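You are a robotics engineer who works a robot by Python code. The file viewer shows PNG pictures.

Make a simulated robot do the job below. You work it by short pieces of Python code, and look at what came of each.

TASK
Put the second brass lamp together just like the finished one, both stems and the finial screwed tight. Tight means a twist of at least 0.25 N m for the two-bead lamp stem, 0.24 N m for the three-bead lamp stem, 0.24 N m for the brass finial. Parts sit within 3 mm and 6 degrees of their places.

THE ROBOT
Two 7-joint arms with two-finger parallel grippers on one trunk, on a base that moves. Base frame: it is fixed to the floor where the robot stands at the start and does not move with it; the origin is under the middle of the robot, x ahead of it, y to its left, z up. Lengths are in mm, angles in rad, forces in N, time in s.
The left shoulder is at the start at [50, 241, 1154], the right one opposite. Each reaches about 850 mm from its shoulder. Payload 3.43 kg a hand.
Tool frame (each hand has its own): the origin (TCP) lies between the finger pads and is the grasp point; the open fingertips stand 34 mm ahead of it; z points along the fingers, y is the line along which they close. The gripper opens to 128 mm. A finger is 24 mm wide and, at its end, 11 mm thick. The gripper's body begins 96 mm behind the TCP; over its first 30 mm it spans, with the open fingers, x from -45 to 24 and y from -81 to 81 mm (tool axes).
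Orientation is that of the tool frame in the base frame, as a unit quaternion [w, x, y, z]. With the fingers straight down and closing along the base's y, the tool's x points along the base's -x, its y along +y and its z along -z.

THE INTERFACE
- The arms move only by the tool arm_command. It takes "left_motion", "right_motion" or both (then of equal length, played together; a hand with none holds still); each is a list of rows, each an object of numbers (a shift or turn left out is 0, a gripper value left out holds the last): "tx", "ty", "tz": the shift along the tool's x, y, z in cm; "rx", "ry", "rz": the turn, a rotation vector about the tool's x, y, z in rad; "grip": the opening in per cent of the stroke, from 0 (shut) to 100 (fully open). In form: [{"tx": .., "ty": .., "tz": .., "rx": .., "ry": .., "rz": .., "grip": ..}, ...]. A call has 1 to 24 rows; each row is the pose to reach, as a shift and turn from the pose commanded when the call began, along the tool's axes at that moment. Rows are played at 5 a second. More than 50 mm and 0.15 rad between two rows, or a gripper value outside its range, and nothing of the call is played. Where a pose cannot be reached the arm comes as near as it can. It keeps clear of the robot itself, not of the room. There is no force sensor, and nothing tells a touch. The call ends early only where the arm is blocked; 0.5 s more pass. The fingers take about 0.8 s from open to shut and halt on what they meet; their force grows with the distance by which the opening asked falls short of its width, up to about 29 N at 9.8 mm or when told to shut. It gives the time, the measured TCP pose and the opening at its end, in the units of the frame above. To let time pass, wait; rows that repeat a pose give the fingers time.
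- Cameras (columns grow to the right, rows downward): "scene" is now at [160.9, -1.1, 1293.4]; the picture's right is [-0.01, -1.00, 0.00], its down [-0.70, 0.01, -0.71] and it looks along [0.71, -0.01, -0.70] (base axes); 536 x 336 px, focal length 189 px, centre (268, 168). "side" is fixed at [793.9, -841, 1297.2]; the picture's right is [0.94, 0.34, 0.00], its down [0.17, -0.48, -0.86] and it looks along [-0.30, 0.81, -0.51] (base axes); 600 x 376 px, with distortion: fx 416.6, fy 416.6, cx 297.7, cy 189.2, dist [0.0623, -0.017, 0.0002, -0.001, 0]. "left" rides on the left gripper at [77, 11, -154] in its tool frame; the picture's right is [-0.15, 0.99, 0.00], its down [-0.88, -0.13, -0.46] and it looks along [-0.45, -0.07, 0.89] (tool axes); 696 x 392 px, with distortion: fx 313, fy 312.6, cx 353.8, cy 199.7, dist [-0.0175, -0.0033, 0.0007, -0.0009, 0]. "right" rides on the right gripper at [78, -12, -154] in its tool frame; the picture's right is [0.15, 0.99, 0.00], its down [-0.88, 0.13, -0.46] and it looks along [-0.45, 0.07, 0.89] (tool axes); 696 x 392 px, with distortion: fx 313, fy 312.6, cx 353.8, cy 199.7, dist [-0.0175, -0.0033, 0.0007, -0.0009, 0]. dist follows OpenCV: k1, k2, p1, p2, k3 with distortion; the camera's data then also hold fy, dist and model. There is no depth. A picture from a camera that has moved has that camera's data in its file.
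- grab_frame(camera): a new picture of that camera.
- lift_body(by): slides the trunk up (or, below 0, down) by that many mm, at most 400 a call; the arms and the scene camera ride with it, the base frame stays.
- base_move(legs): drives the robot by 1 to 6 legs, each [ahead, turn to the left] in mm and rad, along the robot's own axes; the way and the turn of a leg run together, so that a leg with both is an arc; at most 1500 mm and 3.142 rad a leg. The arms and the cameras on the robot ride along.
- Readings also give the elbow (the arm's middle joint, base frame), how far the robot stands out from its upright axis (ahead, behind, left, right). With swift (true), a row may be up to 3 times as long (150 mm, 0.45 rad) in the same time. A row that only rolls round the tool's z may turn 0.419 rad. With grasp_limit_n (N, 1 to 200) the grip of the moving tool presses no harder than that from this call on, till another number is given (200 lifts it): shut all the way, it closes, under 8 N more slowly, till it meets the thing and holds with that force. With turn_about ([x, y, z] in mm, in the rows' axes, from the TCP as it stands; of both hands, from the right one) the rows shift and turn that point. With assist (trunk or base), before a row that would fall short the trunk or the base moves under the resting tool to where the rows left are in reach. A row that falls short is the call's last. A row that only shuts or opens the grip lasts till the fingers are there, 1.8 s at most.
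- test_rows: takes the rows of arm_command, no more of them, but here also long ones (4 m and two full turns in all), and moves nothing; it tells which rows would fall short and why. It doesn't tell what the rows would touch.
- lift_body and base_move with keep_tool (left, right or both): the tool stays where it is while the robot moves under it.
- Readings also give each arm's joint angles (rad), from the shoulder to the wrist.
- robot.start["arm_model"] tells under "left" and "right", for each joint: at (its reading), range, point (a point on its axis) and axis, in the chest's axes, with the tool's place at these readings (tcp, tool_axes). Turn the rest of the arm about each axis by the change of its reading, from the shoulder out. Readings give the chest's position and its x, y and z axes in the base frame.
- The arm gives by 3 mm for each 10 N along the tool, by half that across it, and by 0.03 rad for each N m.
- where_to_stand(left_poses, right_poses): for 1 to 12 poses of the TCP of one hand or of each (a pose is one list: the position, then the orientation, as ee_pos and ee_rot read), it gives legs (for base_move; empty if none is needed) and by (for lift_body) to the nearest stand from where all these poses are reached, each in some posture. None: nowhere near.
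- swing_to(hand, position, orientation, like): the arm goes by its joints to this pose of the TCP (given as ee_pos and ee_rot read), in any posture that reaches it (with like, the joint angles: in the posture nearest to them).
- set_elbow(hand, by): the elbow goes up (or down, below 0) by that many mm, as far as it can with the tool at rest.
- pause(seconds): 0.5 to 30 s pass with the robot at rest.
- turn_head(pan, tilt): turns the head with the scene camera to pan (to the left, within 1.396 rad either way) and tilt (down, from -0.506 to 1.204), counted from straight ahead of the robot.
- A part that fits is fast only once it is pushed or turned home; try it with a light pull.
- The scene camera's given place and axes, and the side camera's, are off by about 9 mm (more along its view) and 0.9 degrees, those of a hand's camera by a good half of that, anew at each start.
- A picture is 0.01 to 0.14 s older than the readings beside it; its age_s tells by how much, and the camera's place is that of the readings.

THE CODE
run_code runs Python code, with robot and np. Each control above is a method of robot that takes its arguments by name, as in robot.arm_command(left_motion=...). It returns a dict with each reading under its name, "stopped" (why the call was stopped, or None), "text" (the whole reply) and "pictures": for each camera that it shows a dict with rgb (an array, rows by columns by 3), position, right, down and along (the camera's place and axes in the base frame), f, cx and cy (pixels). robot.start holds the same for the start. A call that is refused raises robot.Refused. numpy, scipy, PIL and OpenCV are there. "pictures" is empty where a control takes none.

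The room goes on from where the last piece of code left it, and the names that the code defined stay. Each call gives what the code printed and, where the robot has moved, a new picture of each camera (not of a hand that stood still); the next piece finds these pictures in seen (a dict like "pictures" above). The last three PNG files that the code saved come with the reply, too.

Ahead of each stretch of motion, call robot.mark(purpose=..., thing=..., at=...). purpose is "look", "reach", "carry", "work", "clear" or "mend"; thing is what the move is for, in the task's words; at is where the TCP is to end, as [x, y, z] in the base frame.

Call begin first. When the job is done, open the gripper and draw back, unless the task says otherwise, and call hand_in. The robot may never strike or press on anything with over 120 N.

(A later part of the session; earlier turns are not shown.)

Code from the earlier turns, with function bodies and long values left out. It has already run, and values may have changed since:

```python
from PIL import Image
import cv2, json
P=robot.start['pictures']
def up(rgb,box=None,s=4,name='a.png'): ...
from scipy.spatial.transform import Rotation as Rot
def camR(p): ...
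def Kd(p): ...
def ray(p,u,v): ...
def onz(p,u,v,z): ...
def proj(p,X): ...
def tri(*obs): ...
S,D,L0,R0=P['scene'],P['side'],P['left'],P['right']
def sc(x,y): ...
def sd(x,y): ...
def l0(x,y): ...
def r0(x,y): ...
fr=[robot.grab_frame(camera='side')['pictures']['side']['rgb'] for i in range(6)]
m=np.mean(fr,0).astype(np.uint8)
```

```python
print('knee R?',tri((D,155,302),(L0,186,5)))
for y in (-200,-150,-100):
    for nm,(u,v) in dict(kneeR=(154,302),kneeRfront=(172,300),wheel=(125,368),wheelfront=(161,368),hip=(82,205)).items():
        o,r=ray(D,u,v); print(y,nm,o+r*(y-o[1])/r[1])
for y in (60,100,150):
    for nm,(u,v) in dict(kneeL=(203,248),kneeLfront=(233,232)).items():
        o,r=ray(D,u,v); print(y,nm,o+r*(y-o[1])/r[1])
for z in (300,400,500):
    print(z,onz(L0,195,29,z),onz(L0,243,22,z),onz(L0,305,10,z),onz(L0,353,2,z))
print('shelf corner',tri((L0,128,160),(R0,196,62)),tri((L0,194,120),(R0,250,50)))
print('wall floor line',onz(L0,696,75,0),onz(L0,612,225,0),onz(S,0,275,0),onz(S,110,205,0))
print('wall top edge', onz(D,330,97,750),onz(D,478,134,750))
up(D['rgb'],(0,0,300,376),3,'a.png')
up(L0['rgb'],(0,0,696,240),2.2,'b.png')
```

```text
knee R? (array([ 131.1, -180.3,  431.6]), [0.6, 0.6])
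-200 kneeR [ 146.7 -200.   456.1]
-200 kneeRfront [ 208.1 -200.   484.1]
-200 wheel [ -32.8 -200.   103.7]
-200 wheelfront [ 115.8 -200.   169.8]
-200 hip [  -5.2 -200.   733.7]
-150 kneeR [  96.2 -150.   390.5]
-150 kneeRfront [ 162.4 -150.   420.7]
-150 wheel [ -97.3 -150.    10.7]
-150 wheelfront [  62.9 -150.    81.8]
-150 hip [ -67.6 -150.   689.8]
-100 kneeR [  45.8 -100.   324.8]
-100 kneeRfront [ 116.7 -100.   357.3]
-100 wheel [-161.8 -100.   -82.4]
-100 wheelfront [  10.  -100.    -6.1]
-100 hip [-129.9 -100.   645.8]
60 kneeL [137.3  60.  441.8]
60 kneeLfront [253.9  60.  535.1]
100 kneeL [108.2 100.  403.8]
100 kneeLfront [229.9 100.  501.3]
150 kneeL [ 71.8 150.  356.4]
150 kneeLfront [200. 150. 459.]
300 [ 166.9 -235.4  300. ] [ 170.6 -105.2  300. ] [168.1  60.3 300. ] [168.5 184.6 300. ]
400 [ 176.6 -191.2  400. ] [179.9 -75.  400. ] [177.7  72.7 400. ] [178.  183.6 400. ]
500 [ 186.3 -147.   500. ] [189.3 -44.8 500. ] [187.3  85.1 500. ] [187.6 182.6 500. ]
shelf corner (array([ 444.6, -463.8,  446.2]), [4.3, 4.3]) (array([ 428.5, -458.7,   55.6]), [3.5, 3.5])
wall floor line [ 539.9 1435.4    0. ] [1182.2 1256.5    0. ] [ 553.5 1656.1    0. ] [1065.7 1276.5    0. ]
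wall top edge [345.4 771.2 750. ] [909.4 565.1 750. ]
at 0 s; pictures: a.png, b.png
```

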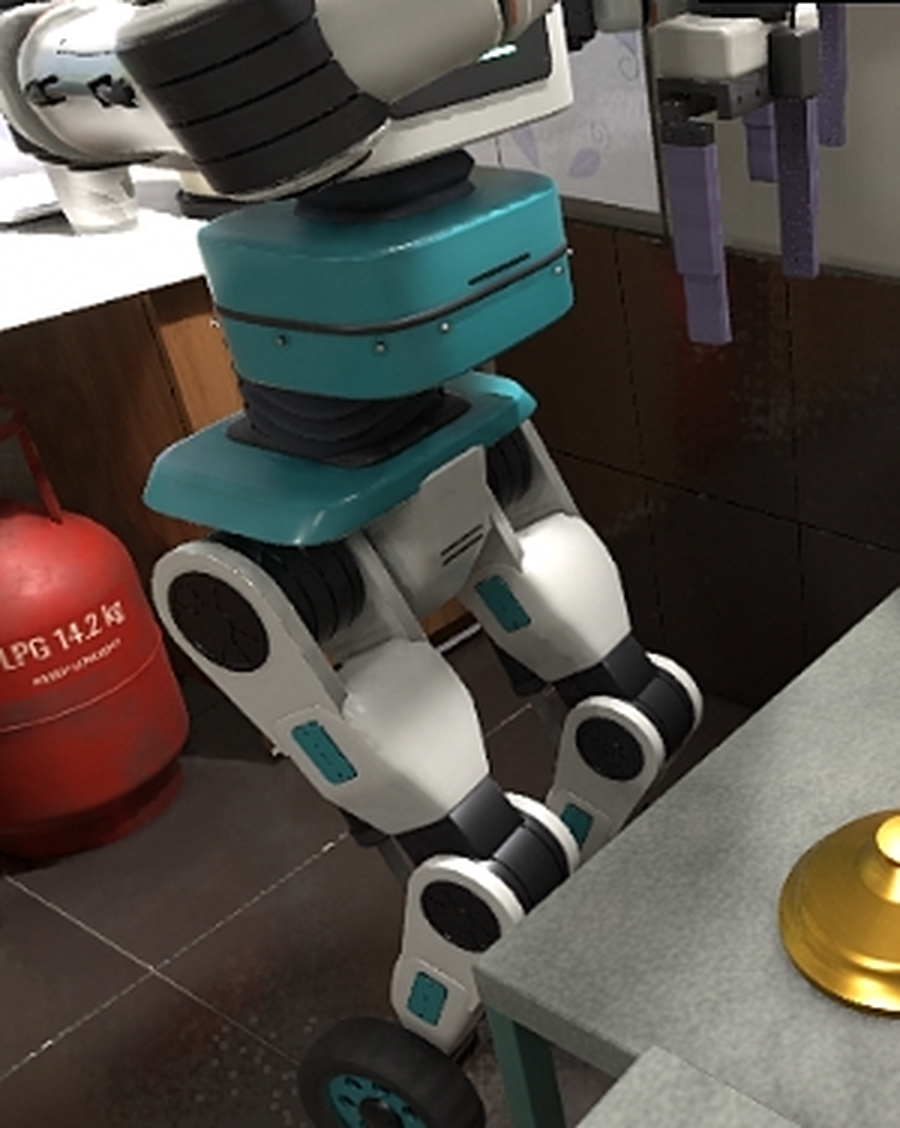

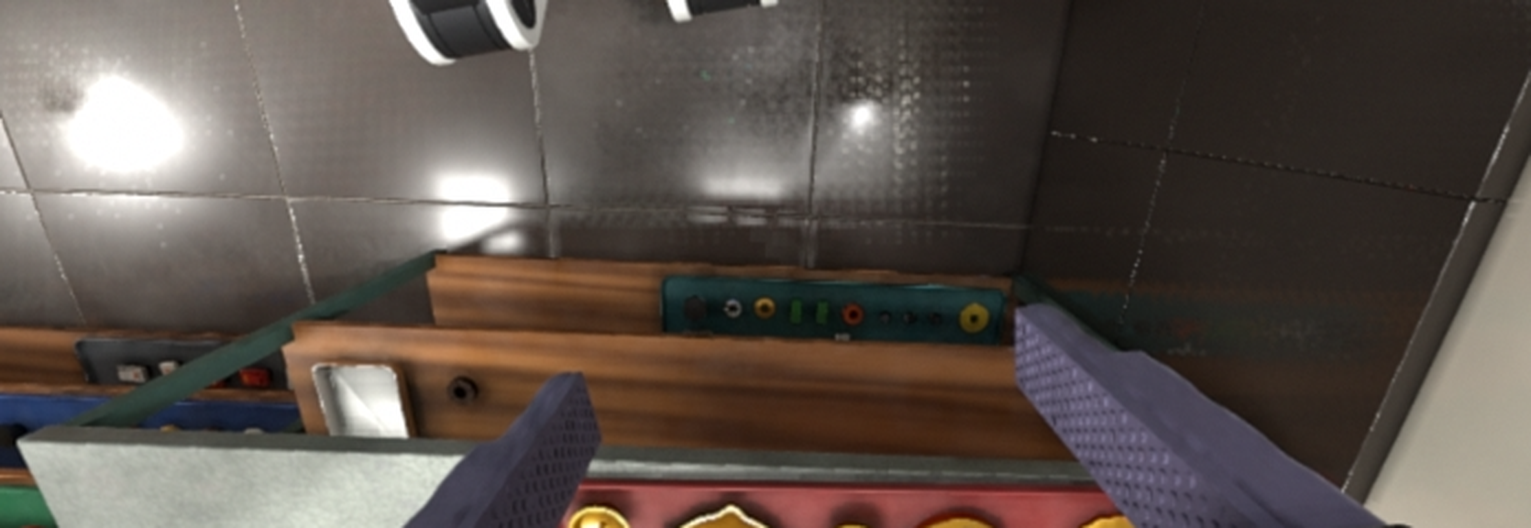

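```python
AM=robot.start['arm_model']
from scipy.optimize import least_squares
def fk(side,q,full=False):
    m=AM[side];R=np.eye(3);t=np.zeros(3);pts=[];axs=[]
    for i in range(7):
        a=np.array(m['axis'][i]);a=a/np.linalg.norm(a);p=np.array(m['point'][i])
        pts.append(R@p+t);axs.append(R@a)
        Ri=Rot.from_rotvec(a*(q[i]-m['at'][i])).as_matrix()
        t=t+R@(p-Ri@p);R=R@Ri
    tcp=R@np.array(m['tcp'])+t;Rt=R@np.array(m['tool_axes']).T
    return (tcp,Rt,np.array(pts),np.array(axs)) if full else (tcp,Rt)
def Rz(a): return Rot.from_rotvec([0,0,a]).as_matrix()
def ik(side,p,R,stand,q0=None,w=0.3):
    # stand=(x,y,heading,chest z)
    m=AM[side];lo,hi=np.array(m['range']).T
    Rb=Rz(stand[2]);pc=Rb.T@(np.array(p,float)-[stand[0],stand[1],stand[3]]);Rc=Rb.T@R
    q0=np.array(m['at'] if q0 is None else q0,float)
    def f(q):
        a,b=fk(side,q);return np.r_[a-pc,200*Rot.from_matrix(b@Rc.T).as_rotvec(),w*(q-q0)[:6]]
    s=least_squares(f,np.clip(q0,lo+.031,hi-.031),bounds=(lo+.03,hi-.03),max_nfev=60)
    e=f(s.x);el=Rb@fk(side,s.x,True)[2][3]+[stand[0],stand[1],stand[3]]
    return s.x,np.linalg.norm(e[:6]),el
def Rdown(az,tilt=0):
    # fingers down; camera (tool +x) on the side opposite to azimuth az; tilt leans the fingers toward az
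    return Rz(az)@Rot.from_rotvec([0,-tilt,0]).as_matrix()@np.diag([-1.,1,-1])
TA=np.radians(-9.8);U=np.array([np.cos(TA),np.sin(TA),0]);V=np.array([-np.sin(TA),np.cos(TA),0])
def uv(p): return np.array([np.dot(p[:2],U[:2]),np.dot(p[:2],V[:2])])
def xy(u,v,z=0): return u*U+v*V+[0,0,z]
print('wall',uv(onz(L0,1075/2.2,0,0)),uv(onz(L0,1025/2.2,260/2.2,0)),uv(onz(S,186,116,750)))
print('back-left cup',uv(onz(D,280+905/5,678/5,790)),onz(D,280+905/5,678/5,790),'front-left cup',uv(onz(D,280+557/5,583/5,790)),uv(onz(R0,330+1400/4,150+505/4,790)))
for a in [(655,245),(590,315),(535,380),(475,457),(405,535),(335,620)]:
    p=onz(D,370+a[0]/12,100+a[1]/12,808);print('block',p,uv(p))
targets=dict(lampLow=(620,-345,900),lampTop=(620,-345,1230),lampFar=(700,-440,1020),cupBL=(850,440,790),cupFL=(624,505,790),stem3=(790,155,890),stem2=(776,85,870),cupFR=(540,-9,790))
for (u,v,h) in [(200,0,-35),(220,0,-30),(220,-30,-25),(230,-60,-15),(240,-80,0),(210,0,-45)]:
    st=(*xy(u,v)[:2],np.radians(h)+TA,1154)
    print((u,v,h),'knee u',u+max(190*np.cos(np.radians(h))-y*np.sin(np.radians(h)) for y in(185,-185))-0)
    sh=np.array(st[:2])+Rz(st[2])[:2,:2]@[50,241]
    for n,p in targets.items():
        az=np.arctan2(p[1]-sh[1],p[0]-sh[0])
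        q,e,el=ik('left',p,Rdown(az-0.8),st,[1.6,.7,-1.1,1.5,-1.2,1.5,0])
        with np.printoptions(precision=2): print('   ',n,int(np.hypot(*(p[:2]-sh))),round(e,1),q,uv(el).astype(int),int(el[2]))
```

```text
wall [ 85.3 663.9] [481.8 659. ] [1051.9  644.1]
back-left cup [767.4 571.7] [853.6 432.7 790. ] front-left cup [532.4 623.9] [529.  596.3]
block [740.6 476.6 808. ] [648.7 595.7]
block [730.  421.2 808. ] [647.6 539.3]
block [721.9 373.1 808. ] [647.9 490.5]
block [714.1 319.9 808. ] [649.2 436.8]
block [704.6 268.6 808. ] [648.6 384.7]
block [696.2 216.8 808. ] [649.2 332.1]
(200, 0, -35) knee u 461.75052913985195
    lampLow 496 0.0 [ 1.88  0.24 -2.12  1.37 -1.16  1.2   2.97] [653  48] 1237
    lampTop 496 0.0 [ 2.22  0.06 -1.74  0.7  -1.04  1.98  2.71] [582  23] 1338
    lampFar 618 9.8 [ 1.77 -0.22 -1.95  0.13 -1.13  1.67  2.4 ] [570 -70] 1205
    cupBL 561 55.0 [ 1.41  1.91 -1.97  1.27 -1.57  1.   -2.97] [479 462] 1160
    cupFL 460 19.5 [ 1.47  2.51 -2.02  1.58 -1.57  1.06 -2.97] [296 467] 1168
    stem3 391 0.7 [ 1.41  1.83 -1.54  1.88 -1.57  1.44 -2.97] [504 453] 1164
    stem2 373 0.0 [ 1.27  1.68 -1.45  1.94 -1.61  1.39 -2.94] [546 430] 1160
    cupFR 176 12.2 [ 0.13  1.13 -0.65  2.48 -2.19  1.65 -2.77] [564 374] 1013
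(220, 0, -30) knee u 477.04482671904333
    lampLow 506 0.0 [ 1.8   0.14 -1.98  1.32 -1.24  1.28  2.97] [659  55] 1216
    lampTop 506 0.0 [ 2.22 -0.09 -1.74  0.6  -1.    1.98  2.64] [573  19] 1337
    lampFar 627 15.6 [ 1.77 -0.33 -1.9   0.13 -1.16  1.65  2.4 ] [569 -59] 1204
    cupBL 547 49.7 [ 1.35  1.84 -1.9   1.31 -1.57  1.02 -2.97] [480 478] 1161
    cupFL 444 14.4 [ 1.46  2.45 -2.01  1.63 -1.57  1.06 -2.97] [292 480] 1169
    stem3 382 0.0 [ 1.3   1.73 -1.43  1.92 -1.57  1.44 -2.96] [513 466] 1164
    stem2 367 0.0 [ 1.27  1.57 -1.43  1.97 -1.63  1.43 -2.92] [556 441] 1150
    cupFR 180 9.9 [ 0.57  1.11 -1.13  2.48 -2.17  1.6  -2.74] [596 371] 1027
(220, -30, -25) knee u 470.3828579589929
    lampLow 502 0.0 [ 1.83  0.1  -2.01  1.34 -1.21  1.25  2.97] [646  51] 1225
    lampTop 502 0.0 [ 2.22 -0.1  -1.68  0.64 -1.02  1.98  2.67] [568  18] 1337
    lampFar 624 14.0 [ 1.75 -0.37 -1.58  0.14 -1.47  1.68  2.41] [562 -68] 1205
    cupBL 570 58.5 [ 1.2   1.71 -1.76  1.24 -1.57  0.99 -2.97] [476 458] 1159
    cupFL 465 21.3 [ 1.46  2.31 -1.99  1.56 -1.57  1.06 -2.97] [294 469] 1168
    stem3 403 4.2 [ 0.85  1.64 -0.98  1.84 -1.57  1.44 -2.97] [501 447] 1165
    stem2 386 0.0 [ 1.28  1.48 -1.41  1.89 -1.64  1.45 -2.97] [538 426] 1143
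    cupFR 186 6.4 [ 0.6   1.14 -1.15  2.48 -2.16  1.57 -2.71] [563 378] 1037
(230, -60, -15) knee u 461.4074303388893
    lampLow 513 0.0 [ 1.72 -0.01 -1.84  1.28 -1.34  1.36  2.97] [631  57] 1195
    lampTop 513 0.0 [ 2.25 -0.27 -1.72  0.5  -0.94  1.98  2.58] [536   1] 1336
    lampFar 636 24.9 [ 1.76 -0.37 -1.57  0.39 -1.44  1.62  2.53] [573 -38] 1208
    cupBL 594 67.8 [ 1.96  1.46 -2.53  1.17 -1.57  0.97 -2.97] [467 443] 1156
    cupFL 482 26.8 [ 1.41  2.06 -1.94  1.51 -1.57  1.06 -2.97] [290 466] 1166
    stem3 430 12.7 [ 1.92  1.38 -2.07  1.76 -1.57  1.42 -2.97] [491 430] 1171
    stem2 413 6.9 [ 1.79  1.24 -2.    1.8  -1.57  1.35 -2.97] [528 407] 1172
    cupFR 207 16.0 [-0.11  0.62 -0.33  2.47 -2.52  1.98  2.97] [377 331] 897
(240, -80, 0) knee u 430.0
    lampLow 548 0.0 [ 1.54 -0.29 -1.6   1.05 -1.58  1.54  2.87] [581  52] 1145
    lampTop 548 24.8 [ 2.27 -0.37 -1.57  0.58 -0.97  1.86  2.61] [505  30] 1335
    lampFar 671 64.4 [ 1.78 -0.37 -1.57  0.73 -1.4   1.42  2.67] [565  30] 1212
    cupBL 630 82.6 [ 1.63  1.09 -2.22  1.06 -1.57  0.92 -2.97] [449 428] 1151
    cupFL 503 34.0 [ 0.9   1.68 -1.42  1.45 -1.57  1.05 -2.97] [280 471] 1165
    stem3 479 28.7 [ 1.75  0.98 -1.91  1.6  -1.57  1.37 -2.97] [475 408] 1180
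    stem2 463 22.8 [ 1.71  0.86 -1.93  1.64 -1.57  1.32 -2.97] [506 382] 1178
    cupFR 255 16.3 [ 0.22  0.58 -0.64  2.31 -2.46  1.98  2.97] [363 320] 897
(210, 0, -45) knee u 475.1650429449553
    lampLow 448 0.0 [ 2.15  0.33 -2.49  1.62 -0.93  0.94  2.97] [660  15] 1303
    lampTop 448 0.0 [ 2.25  0.37 -1.7   1.06 -1.06  1.98  2.92] [645  36] 1338
    lampFar 569 0.0 [ 1.77  0.27 -1.64  0.79 -1.42  1.7   2.75] [670 -31] 1214
    cupBL 562 55.6 [ 1.48  2.17 -2.04  1.27 -1.57  1.   -2.97] [490 436] 1160
    cupFL 482 33.6 [ 1.19  2.54 -2.26  1.52 -1.25  0.74 -2.97] [384 434] 1232
    stem3 369 0.0 [ 1.36  2.17 -1.57  1.97 -1.53  1.36 -2.93] [496 433] 1187
    stem2 344 0.0 [ 1.3   2.01 -1.57  2.07 -1.58  1.31 -2.87] [541 417] 1184
    cupFR 128 39.2 [-0.45  1.11 -0.1   2.48 -2.15  1.62 -2.74] [580 361] 1019
at 0 s; pictures: none, as the robot has not moved
```

```python
print('card top-left',tri((S,301.5,16),(D,600,50)))
print('ledge left',tri((S,289,110),(D,486,160)),'card bottom-left',tri((S,294,112),(D,492,163)))
X=tri((S,289,110),(D,486,160))[0];print(uv(X))
o,r=ray(S,301.5,16)
vv=uv(X)[1];t=(vv-o@V)/(r@V);print('top',uv(o+t*r),(o+t*r)[2])
def ikfree(side,p,zdir,stand,q0):
    m=AM[side];lo,hi=np.array(m['range']).T
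    Rb=Rz(stand[2]);pc=Rb.T@(np.array(p,float)-[stand[0],stand[1],stand[3]]);zc=Rb.T@zdir
    q0=np.array(q0,float)
    def f(q):
        a,b=fk(side,np.r_[q,0]);mg=np.minimum(q-lo[:6],hi[:6]-q)
        return np.r_[a-pc,200*(b[:,2]-zc),.2*(q-q0[:6]),5*np.maximum(0,.35-mg)]
    s=least_squares(f,q0[:6],bounds=(lo[:6]+.02,hi[:6]-.02),max_nfev=60)
    q=s.x;a,b,pts,_=fk(side,np.r_[q,0],True)
    az0=np.degrees(np.arctan2(*(-(Rb@b)[:2,0])[::-1]))
    return q,np.linalg.norm(f(q)[:6]),np.minimum(q-lo[:6],hi[:6]-q).min(),Rb@pts[3]+[stand[0],stand[1],stand[3]],az0
T=dict(lampLow=(670,-234,900),lampTop=(670,-234,1225),farSock=(690,-258,985),farCup=(745,-334,1040),cupBL=(767,565,800),cupFL=(530,600,800),arm6=(648,590,820),arm1=(648,332,820),stem3=(752,287,890),dish=(568,182,800),cupFR=(533,84,800),cupR=(631,85,800))
for (u,v,h,z) in [(215,-10,-32,1204),(215,30,-40,1204),(200,-20,-30,1204),(220,-50,-22,1204),(200,40,-48,1204)]:
    st=(*xy(u,v)[:2],np.radians(h)+TA,z)
    print((u,v,h))
    sh=np.array(st[:2])+Rz(st[2])[:2,:2]@[50,241]
    for n,p in T.items():
        p=xy(*p)
        q,e,mg,el,az0=ikfree('left',p,np.array([0,0,-1.]),st,[1.6,.7,-1.5,1.5,-1.2,1.5,0])
        with np.printoptions(precision=2): print('   ',n,int(np.hypot(*(p[:2]-sh))),round(e,1),'mg',round(mg,2),q,uv(el).astype(int),int(el[2]),'az0',int(az0))
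```

```text
card top-left (array([ 978.8, -129.6, 1187.7]), [25.8, 25.8])
ledge left (array([871.8, -89.1, 942.2]), [15.9, 15.9]) card bottom-left (array([ 876.5, -107.9,  939.3]), [23.7, 23.7])
[874.2  60.6]
top [1821.    60.6] 1132.4138802995408
(215, -10, -32)
    lampLow 492 0.0 mg 0.61 [ 1.53  0.27 -1.73  1.37 -1.58  1.39] [676  61] 1188 az0 75
    lampTop 492 0.0 mg 0.34 [ 2.36  0.06 -2.15  0.99 -0.66  1.67] [577  48] 1417 az0 96
    farSock 523 0.0 mg 0.48 [ 1.67  0.2  -1.67  1.21 -1.46  1.53] [667  41] 1231 az0 80
    farCup 617 6.8 mg 0.09 [ 1.7  -0.32 -1.6   0.14 -1.49  1.66] [566 -81] 1240 az0 111
    cupBL 550 0.0 mg 0.49 [ 1.16  1.62 -2.07  0.82 -0.83  0.97] [548 432] 1194 az0 -161
    cupFL 455 0.0 mg 0.32 [ 1.16  2.23 -2.25  1.44 -0.98  0.68] [379 472] 1263 az0 -154
    arm6 497 0.0 mg 0.48 [ 1.41  2.07 -2.08  1.25 -1.25  0.99] [419 476] 1215 az0 -167
    arm1 309 0.0 mg 0.43 [ 1.27  2.   -1.92  2.08 -1.79  0.96] [447 471] 1230 az0 130
    stem3 385 0.0 mg 0.64 [ 1.4   1.77 -1.69  1.87 -1.62  1.3 ] [513 450] 1208 az0 131
    dish 183 0.0 mg 0.08 [ 1.14  1.64 -1.98  2.43 -2.25  1.04] [545 434] 1197 az0 81
    cupFR 170 0.0 mg 0.04 [ 1.14  1.2  -1.95  2.47 -2.31  1.25] [632 346] 1143 az0 56
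    cupR 259 0.0 mg 0.3 [ 1.23  1.26 -1.85  2.21 -2.04  1.17] [627 358] 1161 az0 77
(215, 30, -40)
    lampLow 491 0.0 mg 0.61 [ 1.53  0.36 -1.73  1.38 -1.58  1.39] [693  61] 1188 az0 71
    lampTop 491 0.0 mg 0.34 [ 2.37  0.12 -2.21  1.   -0.66  1.67] [593  53] 1417 az0 92
    farSock 522 0.0 mg 0.47 [ 1.66  0.29 -1.67  1.22 -1.46  1.53] [684  42] 1230 az0 77
    farCup 616 6.2 mg 0.11 [ 1.7  -0.22 -1.61  0.14 -1.49  1.66] [578 -74] 1240 az0 109
    cupBL 524 0.0 mg 0.4 [ 1.24  1.85 -2.16  1.03 -0.9   0.89] [550 458] 1215 az0 -167
    cupFL 434 0.0 mg 0.17 [ 1.02  2.29 -2.4   1.54 -0.66  0.49] [431 479] 1293 az0 -143
    arm6 472 0.0 mg 0.35 [ 1.22  2.22 -2.13  1.38 -1.08  0.82] [446 486] 1254 az0 -167
    arm1 282 0.0 mg 0.34 [ 1.25  2.14 -1.99  2.18 -1.85  0.91] [470 484] 1244 az0 124
    stem3 359 0.0 mg 0.53 [ 1.39  1.93 -1.71  1.98 -1.64  1.26] [530 468] 1217 az0 127
    dish 159 0.4 mg 0.02 [ 1.1   1.67 -2.02  2.49 -2.35  1.03] [595 430] 1202 az0 70
    cupFR 158 0.8 mg 0.02 [ 1.1   1.2  -1.94  2.49 -2.34  1.26] [675 327] 1139 az0 47
    cupR 243 0.0 mg 0.25 [ 1.21  1.33 -1.86  2.26 -2.08  1.16] [664 354] 1165 az0 69
(200, -20, -30)
    lampLow 501 0.0 mg 0.61 [ 1.53  0.25 -1.73  1.32 -1.57  1.39] [656  61] 1188 az0 78
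    lampTop 501 0.0 mg 0.34 [ 2.36  0.01 -2.22  0.92 -0.61  1.67] [554  39] 1415 az0 100
    farSock 533 0.0 mg 0.48 [ 1.66  0.17 -1.67  1.15 -1.45  1.53] [647  39] 1230 az0 84
    farCup 626 12.8 mg 0.08 [ 1.7  -0.32 -1.59  0.14 -1.5   1.63] [552 -80] 1240 az0 113
    cupBL 568 0.0 mg 0.59 [ 0.97  1.49 -1.88  0.62 -0.79  1.05] [546 413] 1173 az0 -158
    cupFL 466 0.0 mg 0.35 [ 1.32  2.22 -2.19  1.38 -1.17  0.82] [344 472] 1235 az0 -159
    arm6 512 0.0 mg 0.49 [ 1.35  1.95 -2.07  1.15 -1.15  0.98] [424 468] 1216 az0 -165
    arm1 330 0.0 mg 0.51 [ 1.28  1.92 -1.89  2.01 -1.75  0.99] [437 465] 1223 az0 133
    stem3 407 0.0 mg 0.7 [ 1.41  1.68 -1.68  1.78 -1.61  1.31] [505 440] 1204 az0 134
    dish 205 0.0 mg 0.14 [ 1.16  1.62 -1.94  2.38 -2.18  1.05] [520 432] 1195 az0 87
    cupFR 187 0.0 mg 0.09 [ 1.16  1.22 -1.92  2.43 -2.25  1.23] [603 354] 1148 az0 62
    cupR 278 0.0 mg 0.36 [ 1.25  1.24 -1.84  2.15 -2.    1.17] [603 356] 1161 az0 82
(220, -50, -22)
    lampLow 499 0.0 mg 0.54 [ 1.53  0.14 -1.74  1.33 -1.57  1.4 ] [652  61] 1188 az0 79
    lampTop 499 0.0 mg 0.34 [ 2.36 -0.05 -2.11  0.94 -0.63  1.67] [552  38] 1415 az0 101
    farSock 530 0.0 mg 0.47 [ 1.67  0.06 -1.67  1.17 -1.45  1.52] [643  38] 1232 az0 85
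    farCup 624 12.0 mg 0.02 [ 1.7  -0.38 -1.57  0.26 -1.49  1.63] [564 -73] 1241 az0 111
    cupBL 580 0.0 mg 0.41 [ 1.03  1.3  -1.79  0.44 -0.93  1.15] [545 394] 1148 az0 -155
    cupFL 477 0.0 mg 0.45 [ 1.2   2.03 -2.12  1.32 -1.07  0.8 ] [354 463] 1238 az0 -156
    arm6 523 0.0 mg 0.55 [ 1.33  1.79 -2.02  1.08 -1.15  1.01] [424 458] 1207 az0 -163
    arm1 341 0.0 mg 0.55 [ 1.28  1.8  -1.85  1.97 -1.74  1.03] [424 457] 1213 az0 136
    stem3 416 0.0 mg 0.68 [ 1.43  1.54 -1.67  1.74 -1.62  1.33] [498 431] 1198 az0 136
    dish 213 0.0 mg 0.16 [ 1.17  1.54 -1.91  2.35 -2.15  1.08] [495 432] 1186 az0 92
    cupFR 190 0.0 mg 0.1 [ 1.17  1.15 -1.93  2.42 -2.25  1.25] [580 361] 1141 az0 67
    cupR 283 0.0 mg 0.38 [ 1.26  1.14 -1.84  2.14 -2.    1.19] [586 357] 1154 az0 85
(200, 40, -48)
    lampLow 474 0.0 mg 0.61 [ 1.53  0.56 -1.72  1.47 -1.59  1.39] [704  59] 1189 az0 69
    lampTop 474 0.0 mg 0.34 [ 2.39  0.3  -2.22  1.11 -0.74  1.67] [612  57] 1416 az0 88
    farSock 505 0.0 mg 0.47 [ 1.66  0.5  -1.67  1.33 -1.48  1.54] [697  42] 1228 az0 75
    farCup 598 0.0 mg 0.35 [ 1.72  0.08 -1.69  0.46 -1.41  1.65] [622 -61] 1247 az0 100
    cupBL 535 0.0 mg 0.35 [ 0.68  1.78 -2.22  0.95 -0.06  0.78] [613 399] 1234 az0 -142
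    cupFL 451 0.0 mg 0.07 [ 1.16  2.45 -2.5   1.46 -0.71  0.56] [421 464] 1281 az0 -142
    arm6 486 0.0 mg 0.28 [ 1.15  2.27 -2.29  1.31 -0.8   0.74] [478 460] 1268 az0 -156
    arm1 289 0.0 mg 0.35 [ 0.97  2.22 -1.95  2.15 -1.75  0.65] [507 445] 1296 az0 125
    stem3 361 0.0 mg 0.45 [ 1.37  2.11 -1.74  1.98 -1.61  1.22] [523 453] 1228 az0 130
    dish 156 2.2 mg 0.02 [ 1.17  1.85 -2.16  2.49 -2.37  0.95] [591 417] 1220 az0 72
    cupFR 144 8.3 mg 0.02 [-0.13  1.26 -0.65  2.49 -2.37  1.41] [630 358] 1096 az0 60
    cupR 232 0.0 mg 0.22 [ 1.2   1.5  -1.89  2.3  -2.09  1.09] [664 344] 1183 az0 69
at 0 s; pictures: none, as the robot has not moved
```

```python
print('ledge near',uv(onz(D,400,343,925)))
robot.mark(purpose='reach',thing='two-bead lamp stem (take the stand between tray and lamp base)',at=[568,-177,1126])
r=robot.lift_body(by=50);print(r['text'])
r=robot.base_move(legs=[[215,float(np.radians(-42))]]);print(r['text'])
LAST=r
```

```text
ledge near [ 868.7 -374.3]
time_s: 1.2
left_ee_pos: [334.9, 165.7, 1124.6]
left_ee_rot: [-0.001, -0.001, 1.0, 0.0]
left_opening: 128.0
left_joint angles: [1.663, 0.731, -1.101, 2.117, -1.213, 1.976, -1.663]
left_elbow: [289.4, 432.9, 1236.2]
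right_ee_pos: [425.9, -113.2, 1099.6]
right_ee_rot: [0.0, 0.0, 1.0, 0.0]
right_opening: 128.1
right_joint angles: [1.679, 0.527, -1.288, 1.77, -1.405, 1.88, -1.861]
right_elbow: [324.3, -379.0, 1239.0]
trunk travel left (down, up): [-375.0, 26.0]
robot x, y, heading: [1.7, 0.1, -0.001]
stands out: [471.0, 280.0, 504.0, 445.0]
chest position: [0.5, 0.2, 1205.5]
chest axes: [[1.0, 0.0, -0.0003], [0.0, 1.0, 0.0], [0.0003, 0.0, 1.0]]
head pan, tilt: [-0.012, 0.775]
time_s: 3.7
left_ee_pos: [555.6, -178.5, 1126.8]
left_ee_rot: [0.0, 0.359, 0.933, 0.0]
left_opening: 128.0
left_joint angles: [1.663, 0.73, -1.101, 2.119, -1.211, 1.977, -1.662]
left_elbow: [704.7, 53.9, 1236.5]
right_ee_pos: [436.0, -446.2, 1100.6]
right_ee_rot: [0.0, 0.359, 0.933, 0.001]
right_opening: 128.1
right_joint angles: [1.681, 0.527, -1.288, 1.77, -1.403, 1.881, -1.861]
right_elbow: [183.6, -577.8, 1240.6]
trunk travel left (down, up): [-377.0, 24.0]
robot x, y, heading: [197.7, -79.2, -0.734]
stands out: [470.0, 280.0, 503.0, 446.0]
chest position: [196.1, -76.2, 1206.4]
chest axes: [[0.7416, -0.6708, 0.0004], [0.6708, 0.7416, 0.0], [-0.0003, 0.0002, 1.0]]
head pan, tilt: [-0.012, 0.775]
at 4 s; pictures: scene, right, left, side
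```

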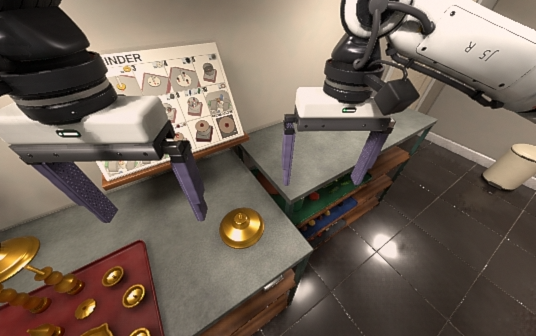

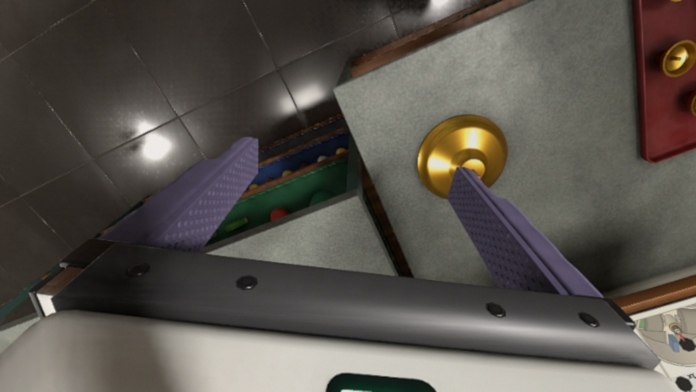

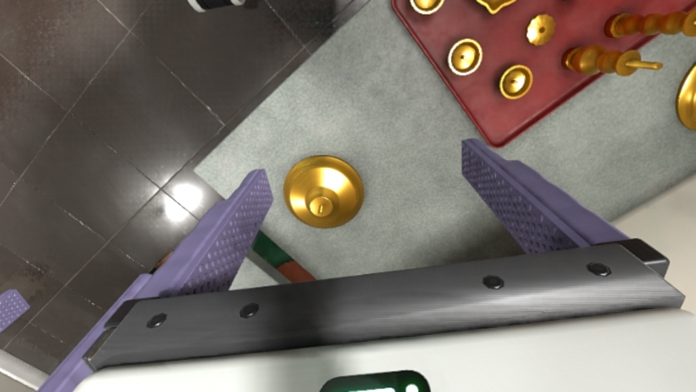

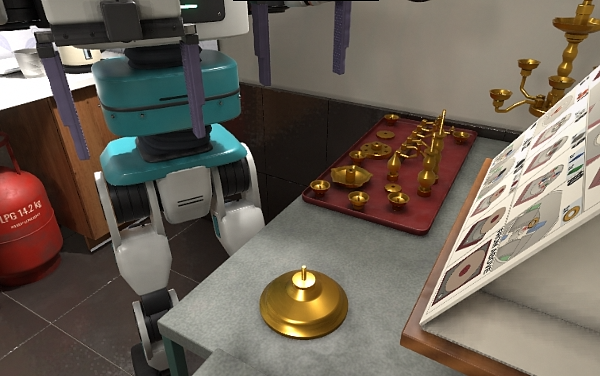

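```python
import time
from scipy.spatial.transform import Slerp
def q2R(q): return Rot.from_quat([q[1],q[2],q[3],q[0]]).as_matrix()
def R2q(R):
    q=Rot.from_matrix(R).as_quat();return [float(q[3]),float(q[0]),float(q[1]),float(q[2])]
def meas(side,r=None):
    r=r or LAST;return np.array(r[side+'_ee_pos'],float),q2R(r[side+'_ee_rot'])
CMD={s:meas(s) for s in('left','right')};GR={'left':100.,'right':100.}
def stand():
    c=LAST['chest position'];h=LAST['robot x, y, heading'];return (c[0],c[1],h[2],c[2])
PIC={'S0':S,'D0':D,'L0':L0,'R0':R0}
def snap(name,cam,n=3):
    rs=[robot.grab_frame(camera=cam) for i in range(n)]
    p=dict(rs[-1]['pictures'][cam]);p['rgb']=np.clip(np.mean([r['pictures'][cam]['rgb'] for r in rs],0)+.5,0,255).astype(np.uint8)
    p['cam']=cam
    if cam in CMD: p['tool']=meas(cam);p['cmd']=(CMD[cam][0].copy(),CMD[cam][1].copy())
    PIC[name]=p;return p
for k,c in(('S0','scene'),('D0','side'),('L0','left'),('R0','right')):
    PIC[k]['cam']=c
    if c in CMD: PIC[k]['tool']=meas(c,robot.start)
def plan(side,wps,vmax=45,wmax=.135,blend=True,start=None,ease=True):
    # wps: list of (pos,R,grip or None); returns list of absolute poses
    p0,R0_=start or CMD[side];g0=GR[side]
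    Ps=[np.array(p0,float)];Rs=[R0_];Gs=[g0]
    for w in wps:
        Ps.append(np.array(w[0],float) if w[0] is not None else Ps[-1]);Rs.append(w[1] if w[1] is not None else Rs[-1]);Gs.append(w[2] if len(w)>2 and w[2] is not None else Gs[-1])
    d=[max(np.linalg.norm(Ps[i+1]-Ps[i])/vmax,np.linalg.norm(Rot.from_matrix(Rs[i+1]@Rs[i].T).as_rotvec())/wmax,1e-3) for i in range(len(wps))]
    s=np.r_[0,np.cumsum(d)];Ltot=s[-1]
    n=int(np.ceil(Ltot+(1.5 if ease else 0)-1e-6));n=max(n,1)
    w=np.ones(n)
    if ease and n>=4: w[0]=.5;w[-1]=.3;w[-2]=.7
    elif ease and n>=2: w[-1]=.5
    ss=np.cumsum(w)/w.sum()*Ltot
    sl=Slerp(s,Rot.from_matrix(Rs));Pa=np.array(Ps)
    return [(np.array([np.interp(t,s,Pa[:,k]) for k in range(3)]),sl(min(t,Ltot)).as_matrix(),float(np.interp(t,s,Gs))) for t in ss]
def torows(side,poses,base=None):
    p0,R0_=base or CMD[side];rows=[]
    for p,R,g in poses:
        t=R0_.T@(p-p0)/10;rv=Rot.from_matrix(R0_.T@R).as_rotvec()
        rows.append(dict(tx=float(t[0]),ty=float(t[1]),tz=float(t[2]),rx=float(rv[0]),ry=float(rv[1]),rz=float(rv[2]),grip=float(np.clip(g,0,100))))
    return rows
def status(sides=('left','right')):
    for s in sides:
        p,R=meas(s);pc,Rc=CMD[s]
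        with np.printoptions(precision=3,suppress=True):
            print(s,'pos',p.round(1),'uv',uv(p).round(1),'err',(p-pc).round(1),'rerr',Rot.from_matrix(R@Rc.T).as_rotvec(),'open',LAST[s+'_opening'],'q',LAST[s+'_joint angles'],'elb',uv(np.array(LAST[s+'_elbow'])).round(),LAST[s+'_elbow'][2])
    print('t',LAST['time_s'],'chest',LAST['chest position'],'base',LAST['robot x, y, heading'])
def play(left=None,right=None,quiet=False,**kw):
    global LAST
    seq={k:list(v) for k,v in(('left',left),('right',right)) if v}
    n=max(len(v) for v in seq.values())
    for v in seq.values(): v+= [v[-1]]*(n-len(v))
    nc=int(np.ceil(n/24));sz=int(np.ceil(n/nc))
    for i in range(0,n,sz):
        r=robot.arm_command(**{k+'_motion':torows(k,v[i:i+sz]) for k,v in seq.items()},**kw);LAST=r
        for k,v in seq.items():
            e=v[i:i+sz][-1];CMD[k]=(e[0].copy(),e[1].copy());GR[k]=e[2]
        extra=[l for l in r['text'].split('\n') if l.split(':')[0] not in robot.start]
        if r['stopped'] or extra: print('STOPPED' if r['stopped'] else 'note',r['stopped'],extra)
        if r['stopped']: break
    if not quiet: status(seq.keys())
    return r
def test(side,poses):
    st=max(1,int(np.ceil(len(poses)/24)));ps=poses[::-1][::st][::-1]
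    r=robot.test_rows(**{side+'_motion':torows(side,ps)});print(len(poses),'rows;',r['text'])
def simik(side,poses,every=3):
    q=np.array(LAST[side+'_joint angles'])
    for i,(p,R,g) in enumerate(poses):
        q,e,el=ik(side,p,R,stand(),q)
        if i%every==0 or i==len(poses)-1:
            with np.printoptions(precision=2): print(i,uv(p).astype(int),int(p[2]),round(e,1),q,uv(el).astype(int),int(el[2]))
snap('L1','left');snap('R1','right');snap('S1','scene');snap('D1','side')
rad=np.radians
Rl=Rdown(TA+rad(8),rad(68))
pl=xy(725,385,985)
ps=plan('left',[(xy(640,100,1120),Rdown(TA-rad(5),rad(25)),None),(pl,Rl,None)])
simik('left',ps);test('left',ps)
```

```text
0 [584 -63] 1126 0.0 [ 1.67  0.8  -1.09  2.18 -1.22  1.98 -1.64] [680 192] 1238
3 [621  46] 1121 0.0 [ 1.69  1.27 -1.01  2.48 -1.32  1.97 -1.61] [621 325] 1229
6 [657 158] 1092 40.9 [ 0.85  2.22 -0.56  2.48 -1.38  1.23 -2.1 ] [407 415] 1337
9 [691 271] 1038 39.3 [ 1.5   2.54 -1.57  2.48 -2.    0.81 -2.45] [274 428] 1223
12 [721 373] 990 34.4 [ 1.48  2.54 -1.92  2.32 -2.83  0.5  -1.89] [273 428] 1221
13 [724 385] 985 38.0 [ 1.51  2.54 -1.94  2.26 -2.83  0.45 -1.91] [273 428] 1213
14 rows; left hand would fall short: row 5, 6, 7, 8, 9, 10, 11, 12, 13, 14 (row 5: joint 4 at its end (1 is at the shoulder); short by 18.0 mm and 0.07 rad; another posture of the arm reaches the last pose; with assist the robot looks for a place from which the rows are in reach)
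at 4 s; pictures: scene, side
```

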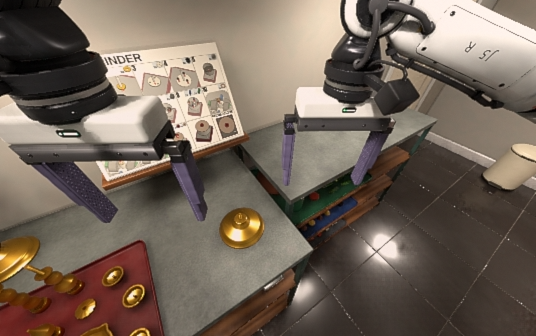

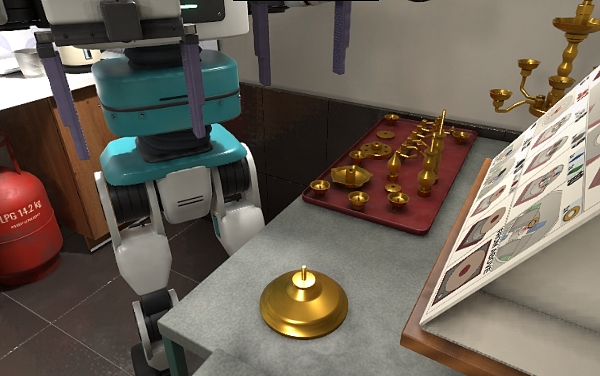

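```python
MOUNT={}
for side,k in(('left','L0'),('right','R0')):
    p=PIC[k];tp,tR=p['tool'];MOUNT[side]=(tR.T@(p['position']-tp),tR.T@camR(p));print(side,MOUNT[side][0])
def fakecam(side,tp,tR):
    Rc=tR@MOUNT[side][1];p=dict(L0);p.update(position=tp+tR@MOUNT[side][0],right=Rc[:,0],down=Rc[:,1],along=Rc[:,2]);return p
def fkw(side,q):
    st=stand();a,b,pts,_=fk(side,q,True);Rb=Rz(st[2]);o=np.array([st[0],st[1],st[3]])
    return Rb@a+o,Rb@b,pts@Rb.T+o
def l1(x,y): return (PIC['L1'],x,y)
print('stem2 tip',tri(l1(660,66),sd(773,665)),'stud',tri(l1(320.5,211),(D,140+820/5-.5,200+332/5-.5)))
FL=np.array([1005,232,0.])
hand_pts=np.array([[x,y,z] for x in(-12,12) for y in(-75,75) for z in(34,-30)]+[[x,y,-96] for x in(-45,24) for y in(-81,81)]+[[100,11,-140],[100,11,-180]],float)
qc=np.array(LAST['left_joint angles']);qg=ik('left',np.array([776,85,1000.]),Rdown(rad(30)),stand(),[1.3,1.5,-1.5,1.9,-1.6,1.4,-1.6])[0];print(qg)
lo,hi=np.array(AM['left']['range']).T
def cost(q):
    tp,tR,pts=fkw('left',q);c=fakecam('left',tp,tR);Rc=camR(c)
    res=[]
    for z in(800,930,1120):
        v=Rc.T@(FL+[0,0,z]-c['position']);v[2]=max(v[2],30);u_=354+313*v[0]/v[2];v_=200+313*v[1]/v[2]
        w=1 if z<1000 else .3
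        res+=[w*.1*max(0,abs(u_-354)-300),w*.1*max(0,30-v_),w*.1*max(0,v_-(125 if abs(u_-365)>80 else 220))]
    res.append(.1*max(0,c['position'][2]-985));res.append(.02*max(0,np.linalg.norm((FL-c['position'])[:2])-380))
    H=hand_pts@tR.T+tp
    for h in H:
        res.append(.2*max(0,230-np.linalg.norm((h-FL)[:2])))
        d=min(np.linalg.norm(h[:2]-[790,155]),np.linalg.norm(h[:2]-[776,85]))
        res.append(.2*max(0,(990 if d<90 else max(900,990-(d-90)*2))-h[2]))
        res.append(.2*max(0,uv(h)[0]-810))
    res+=list(5*np.maximum(0,.25-np.minimum(q-lo,hi-q)));res+=list(.5*(q-(qc+qg)/2))
    return np.array(res)
rng=np.random.default_rng(0);out=[]
for i in range(25):
    q0=np.clip((qc+qg)/2+rng.normal(0,1,7)*[.3,.5,.5,.4,.8,.8,1.5],lo+.1,hi-.1)
    s=least_squares(cost,q0,bounds=(lo,hi),max_nfev=50);out.append((s.cost,s.x))
out.sort(key=lambda a:a[0])
for c_,q in out[:10]:
    tp,tR,pts=fkw('left',q);c=fakecam('left',tp,tR)
    with np.printoptions(precision=2): print(round(c_,2),q,'tcp',uv(tp).astype(int),int(tp[2]),'z',tR[:,2],'x',tR[:,0],'cam',uv(c['position']).astype(int),int(c['position'][2]),proj(c,[FL+[0,0,z] for z in(800,930,1120)]).astype(int).tolist())
```

```text
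left [  77.6   10.9 -153.7]
right [  77.5   -9.9 -153.4]
stem2 tip (array([777. ,  76.5, 926.7]), [5.9, 5.9]) stud (array([ 621.3, -342.6,  838.6]), [0.5, 0.5])
[ 1.4  1.7 -1.3  1.9 -1.5  1.6 -1.7]
2.22 [ 1.03  2.48 -2.18  2.28 -1.44 -0.81 -2.62] tcp [694 359] 1012 z [ 0.95 -0.22 -0.22] x [-0.31 -0.65 -0.69] cam [528 321] 984 [[461, 31], [399, 117], [319, 229]]
2.25 [-0.91  1.02  0.6   0.37  0.17  1.84 -0.31] tcp [709 509] 987 z [ 0.59 -0.81  0.05] x [ 0.8   0.58 -0.14] cam [653 672] 980 [[176, 33], [292, 31], [457, 30]]
2.29 [ 1.06  2.52 -2.17  2.11 -1.81 -0.76 -2.27] tcp [692 388] 1012 z [ 0.92 -0.33 -0.22] x [-0.39 -0.6  -0.7 ] cam [522 371] 985 [[459, 31], [398, 117], [319, 230]]
3.63 [-0.87  2.37  0.17  2.38 -2.09  1.85 -0.15] tcp [727 231] 1011 z [ 0.67  0.67 -0.34] x [-0.24 -0.23 -0.94] cam [619  98] 990 [[279, 26], [295, 124], [317, 256]]
4.63 [ 1.86  0.62 -2.52  2.12 -2.13  1.99 -1.2 ] tcp [762 105] 974 z [ 0.77  0.54 -0.33] x [-0.62  0.56 -0.55] cam [602  43] 989 [[346, 30], [420, 73], [536, 140]]
5.13 [ 1.71  1.03 -2.25  2.29 -2.54  2.01 -1.42] tcp [768 124] 967 z [ 0.8   0.38 -0.47] x [-0.61  0.49 -0.62] cam [603  83] 997 [[402, 26], [474, 82], [593, 177]]
5.58 [ 1.59  1.12 -2.11  2.32 -2.64  2.01 -1.53] tcp [769 126] 966 z [ 0.8   0.35 -0.49] x [-0.6   0.5  -0.63] cam [603  91] 999 [[412, 22], [484, 80], [605, 179]]
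6.73 [ 1.38  1.2  -1.85  2.33 -2.72  2.   -1.68] tcp [773 128] 966 z [ 0.8   0.32 -0.51] x [-0.6   0.51 -0.61] cam [608  98] 1004 [[419, 19], [493, 76], [622, 177]]
7.2 [ 1.24  1.22 -1.69  2.34 -2.77  2.   -1.73] tcp [773 128] 966 z [ 0.8   0.31 -0.52] x [-0.6   0.51 -0.62] cam [607 100] 1004 [[423, 19], [497, 77], [624, 181]]
8.72 [ 1.33  1.27 -1.76  2.35 -2.72  1.92 -1.75] tcp [777 131] 967 z [ 0.78  0.28 -0.55] x [-0.61  0.52 -0.6 ] cam [612 109] 1011 [[433, 17], [510, 76], [646, 183]]
at 4 s; pictures: none, as the robot has not moved
```

```python
def cost(q):
    tp,tR,pts=fkw('left',q);c=fakecam('left',tp,tR);Rc=camR(c)
    res=[]
    for z in(800,930,1050):
        v=Rc.T@(FL+[0,0,z]-c['position']);v[2]=max(v[2],30);u_=354+313*v[0]/v[2];v_=200+313*v[1]/v[2]
        w=1 if z<1000 else .3
        res+=[w*.1*max(0,abs(u_-354)-280),w*.1*max(0,25-v_),w*.1*max(0,v_-(115 if abs(u_-365)>80 else 220))]
    res.append(.15*max(0,c['position'][2]-1010));res.append(.02*max(0,np.linalg.norm((FL-c['position'])[:2])-380))
    H=hand_pts@tR.T+tp
    for h in H:
        res.append(.2*max(0,220-np.linalg.norm((h-FL)[:2])))
        d=min(np.linalg.norm(h[:2]-[790,155]),np.linalg.norm(h[:2]-[776,80])+15)
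        res.append(.2*max(0,(985 if d<60 else max(880,985-(d-60)*2))-h[2]))
        res.append(.2*max(0,uv(h)[0]-825))
    res+=list(30*np.maximum(0,.1-np.minimum(q-lo,hi-q)));res+=list(.8*(q-(qc+qg)/2))
    return np.array(res)
out=[]
for i in range(8):
    q0=np.clip(np.array([1.7,.9,-2.2,2.1,-2.2,1.9,-1.4])+rng.normal(0,.2,7),lo+.1,hi-.1)
    s=least_squares(cost,q0,bounds=(lo,hi),max_nfev=100);out.append((s.cost,s.x))
out.sort(key=lambda a:a[0])
for c_,q in out[:4]:
    tp,tR,pts=fkw('left',q);c=fakecam('left',tp,tR)
    with np.printoptions(precision=2): print(round(c_,2),q,'tcp',uv(tp).astype(int),int(tp[2]),'z',tR[:,2],'x',tR[:,0],'cam',uv(c['position']).astype(int),int(c['position'][2]),proj(c,[FL+[0,0,z] for z in(800,930,1120)]).astype(int).tolist())
tp,tR,pts=fkw('left',out[0][1]);print([(uv(h).astype(int).tolist(),int(h[2])) for h in hand_pts@tR.T+tp])
ps=plan('left',[(tp,tR,None)]);simik('left',ps,2);test('left',ps)
```

```text
1.1 [ 1.3   1.31 -1.77  2.29 -2.74  1.89 -1.94] tcp [787 156] 956 z [ 0.77  0.34 -0.54] x [-0.61  0.64 -0.47] cam [625 133] 1010 [[401, 26], [491, 69], [660, 154]]
1.19 [ 1.62  1.2  -2.12  2.24 -2.61  1.91 -1.82] tcp [791 156] 957 z [ 0.76  0.4  -0.52] x [-0.64  0.63 -0.45] cam [630 122] 1010 [[388, 35], [476, 76], [641, 153]]
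1.4 [ 1.82  1.01 -2.38  2.15 -2.41  1.9  -1.69] tcp [794 151] 959 z [ 0.72  0.49 -0.48] x [-0.68  0.61 -0.4 ] cam [637 102] 1010 [[369, 50], [456, 83], [616, 146]]
1.4 [ 1.83  1.02 -2.37  2.15 -2.4   1.9  -1.69] tcp [794 151] 959 z [ 0.72  0.49 -0.48] x [-0.68  0.61 -0.4 ] cam [637 102] 1011 [[370, 50], [457, 83], [618, 146]]
[([815, 112], 891), ([770, 82], 925), ([825, 219], 995), ([780, 189], 1030), ([798, 125], 879), ([753, 95], 914), ([808, 232], 984), ([763, 202], 1019), ([746, 30], 972), ([757, 145], 1085), ([697, 67], 940), ([708, 182], 1053), ([619, 152], 992), ([591, 133], 1014)]
0 [590 -67] 1116 0.0 [ 1.68  0.78 -1.16  2.15 -1.25  1.98 -1.69] [681 184] 1240
2 [639 -11] 1076 0.0 [ 1.74  0.95 -1.37  2.29 -1.48  1.98 -1.78] [669 235] 1242
4 [688  44] 1036 0.0 [ 1.72  1.09 -1.59  2.39 -1.82  1.98 -1.85] [653 276] 1229
6 [738 100] 996 0.0 [ 1.61  1.22 -1.78  2.41 -2.27  1.95 -1.91] [634 309] 1207
8 [780 148] 962 0.0 [ 1.51  1.29 -1.95  2.32 -2.65  1.89 -1.9 ] [621 326] 1192
9 [787 156] 956 0.0 [ 1.49  1.29 -1.97  2.29 -2.7   1.87 -1.89] [620 328] 1190
10 rows; every row is in reach
at 4 s; pictures: scene, side
```

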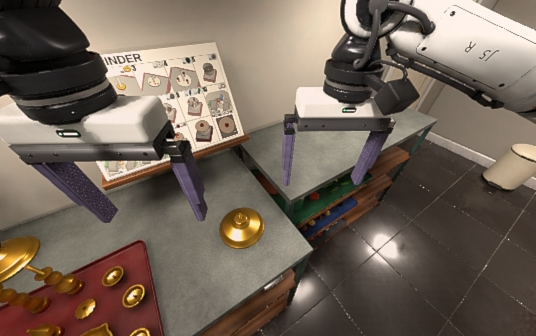

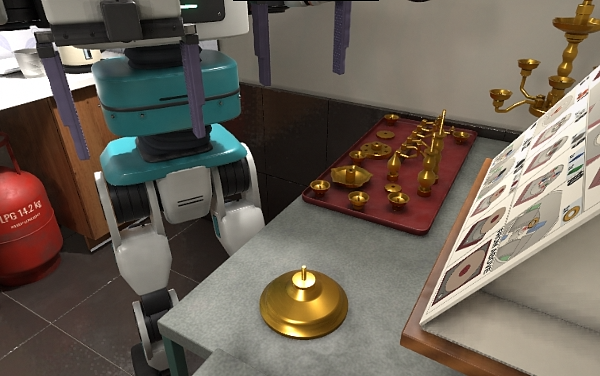

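```python
tp2=tp-tR[:,2]*8+[0,0,3]
robot.mark(purpose='look',thing='finished brass lamp (where the loose discs belong)',at=tp2.tolist())
ps=plan('left',[(tp2,tR,None)]);play(left=ps)
p=snap('L2','left',8)
c=proj(p,FL+[0,0,950])[0];print(c)
up(p['rgb'],(340,0,696,230),4.4,'a.png')
```

```text
note None ["left joints allow a turn about the tool's z of: [1.222, -5.061]"]
left pos [796.2  16.1 962.5] uv [781.8 151.4] err [-0.5 -1.4 -1. ] rerr [ 0.     0.003 -0.002] open 128.0 q [1.758, 1.239, -2.25, 2.323, -2.618, 1.866, -1.801] elb [632. 318.] 1213.0
t 6.0 chest [197.4, -76.2, 1203.4] base [198.0, -79.5, -0.735]
[503.6  74.3]
at 6 s; pictures: scene, left, side, a.png
```

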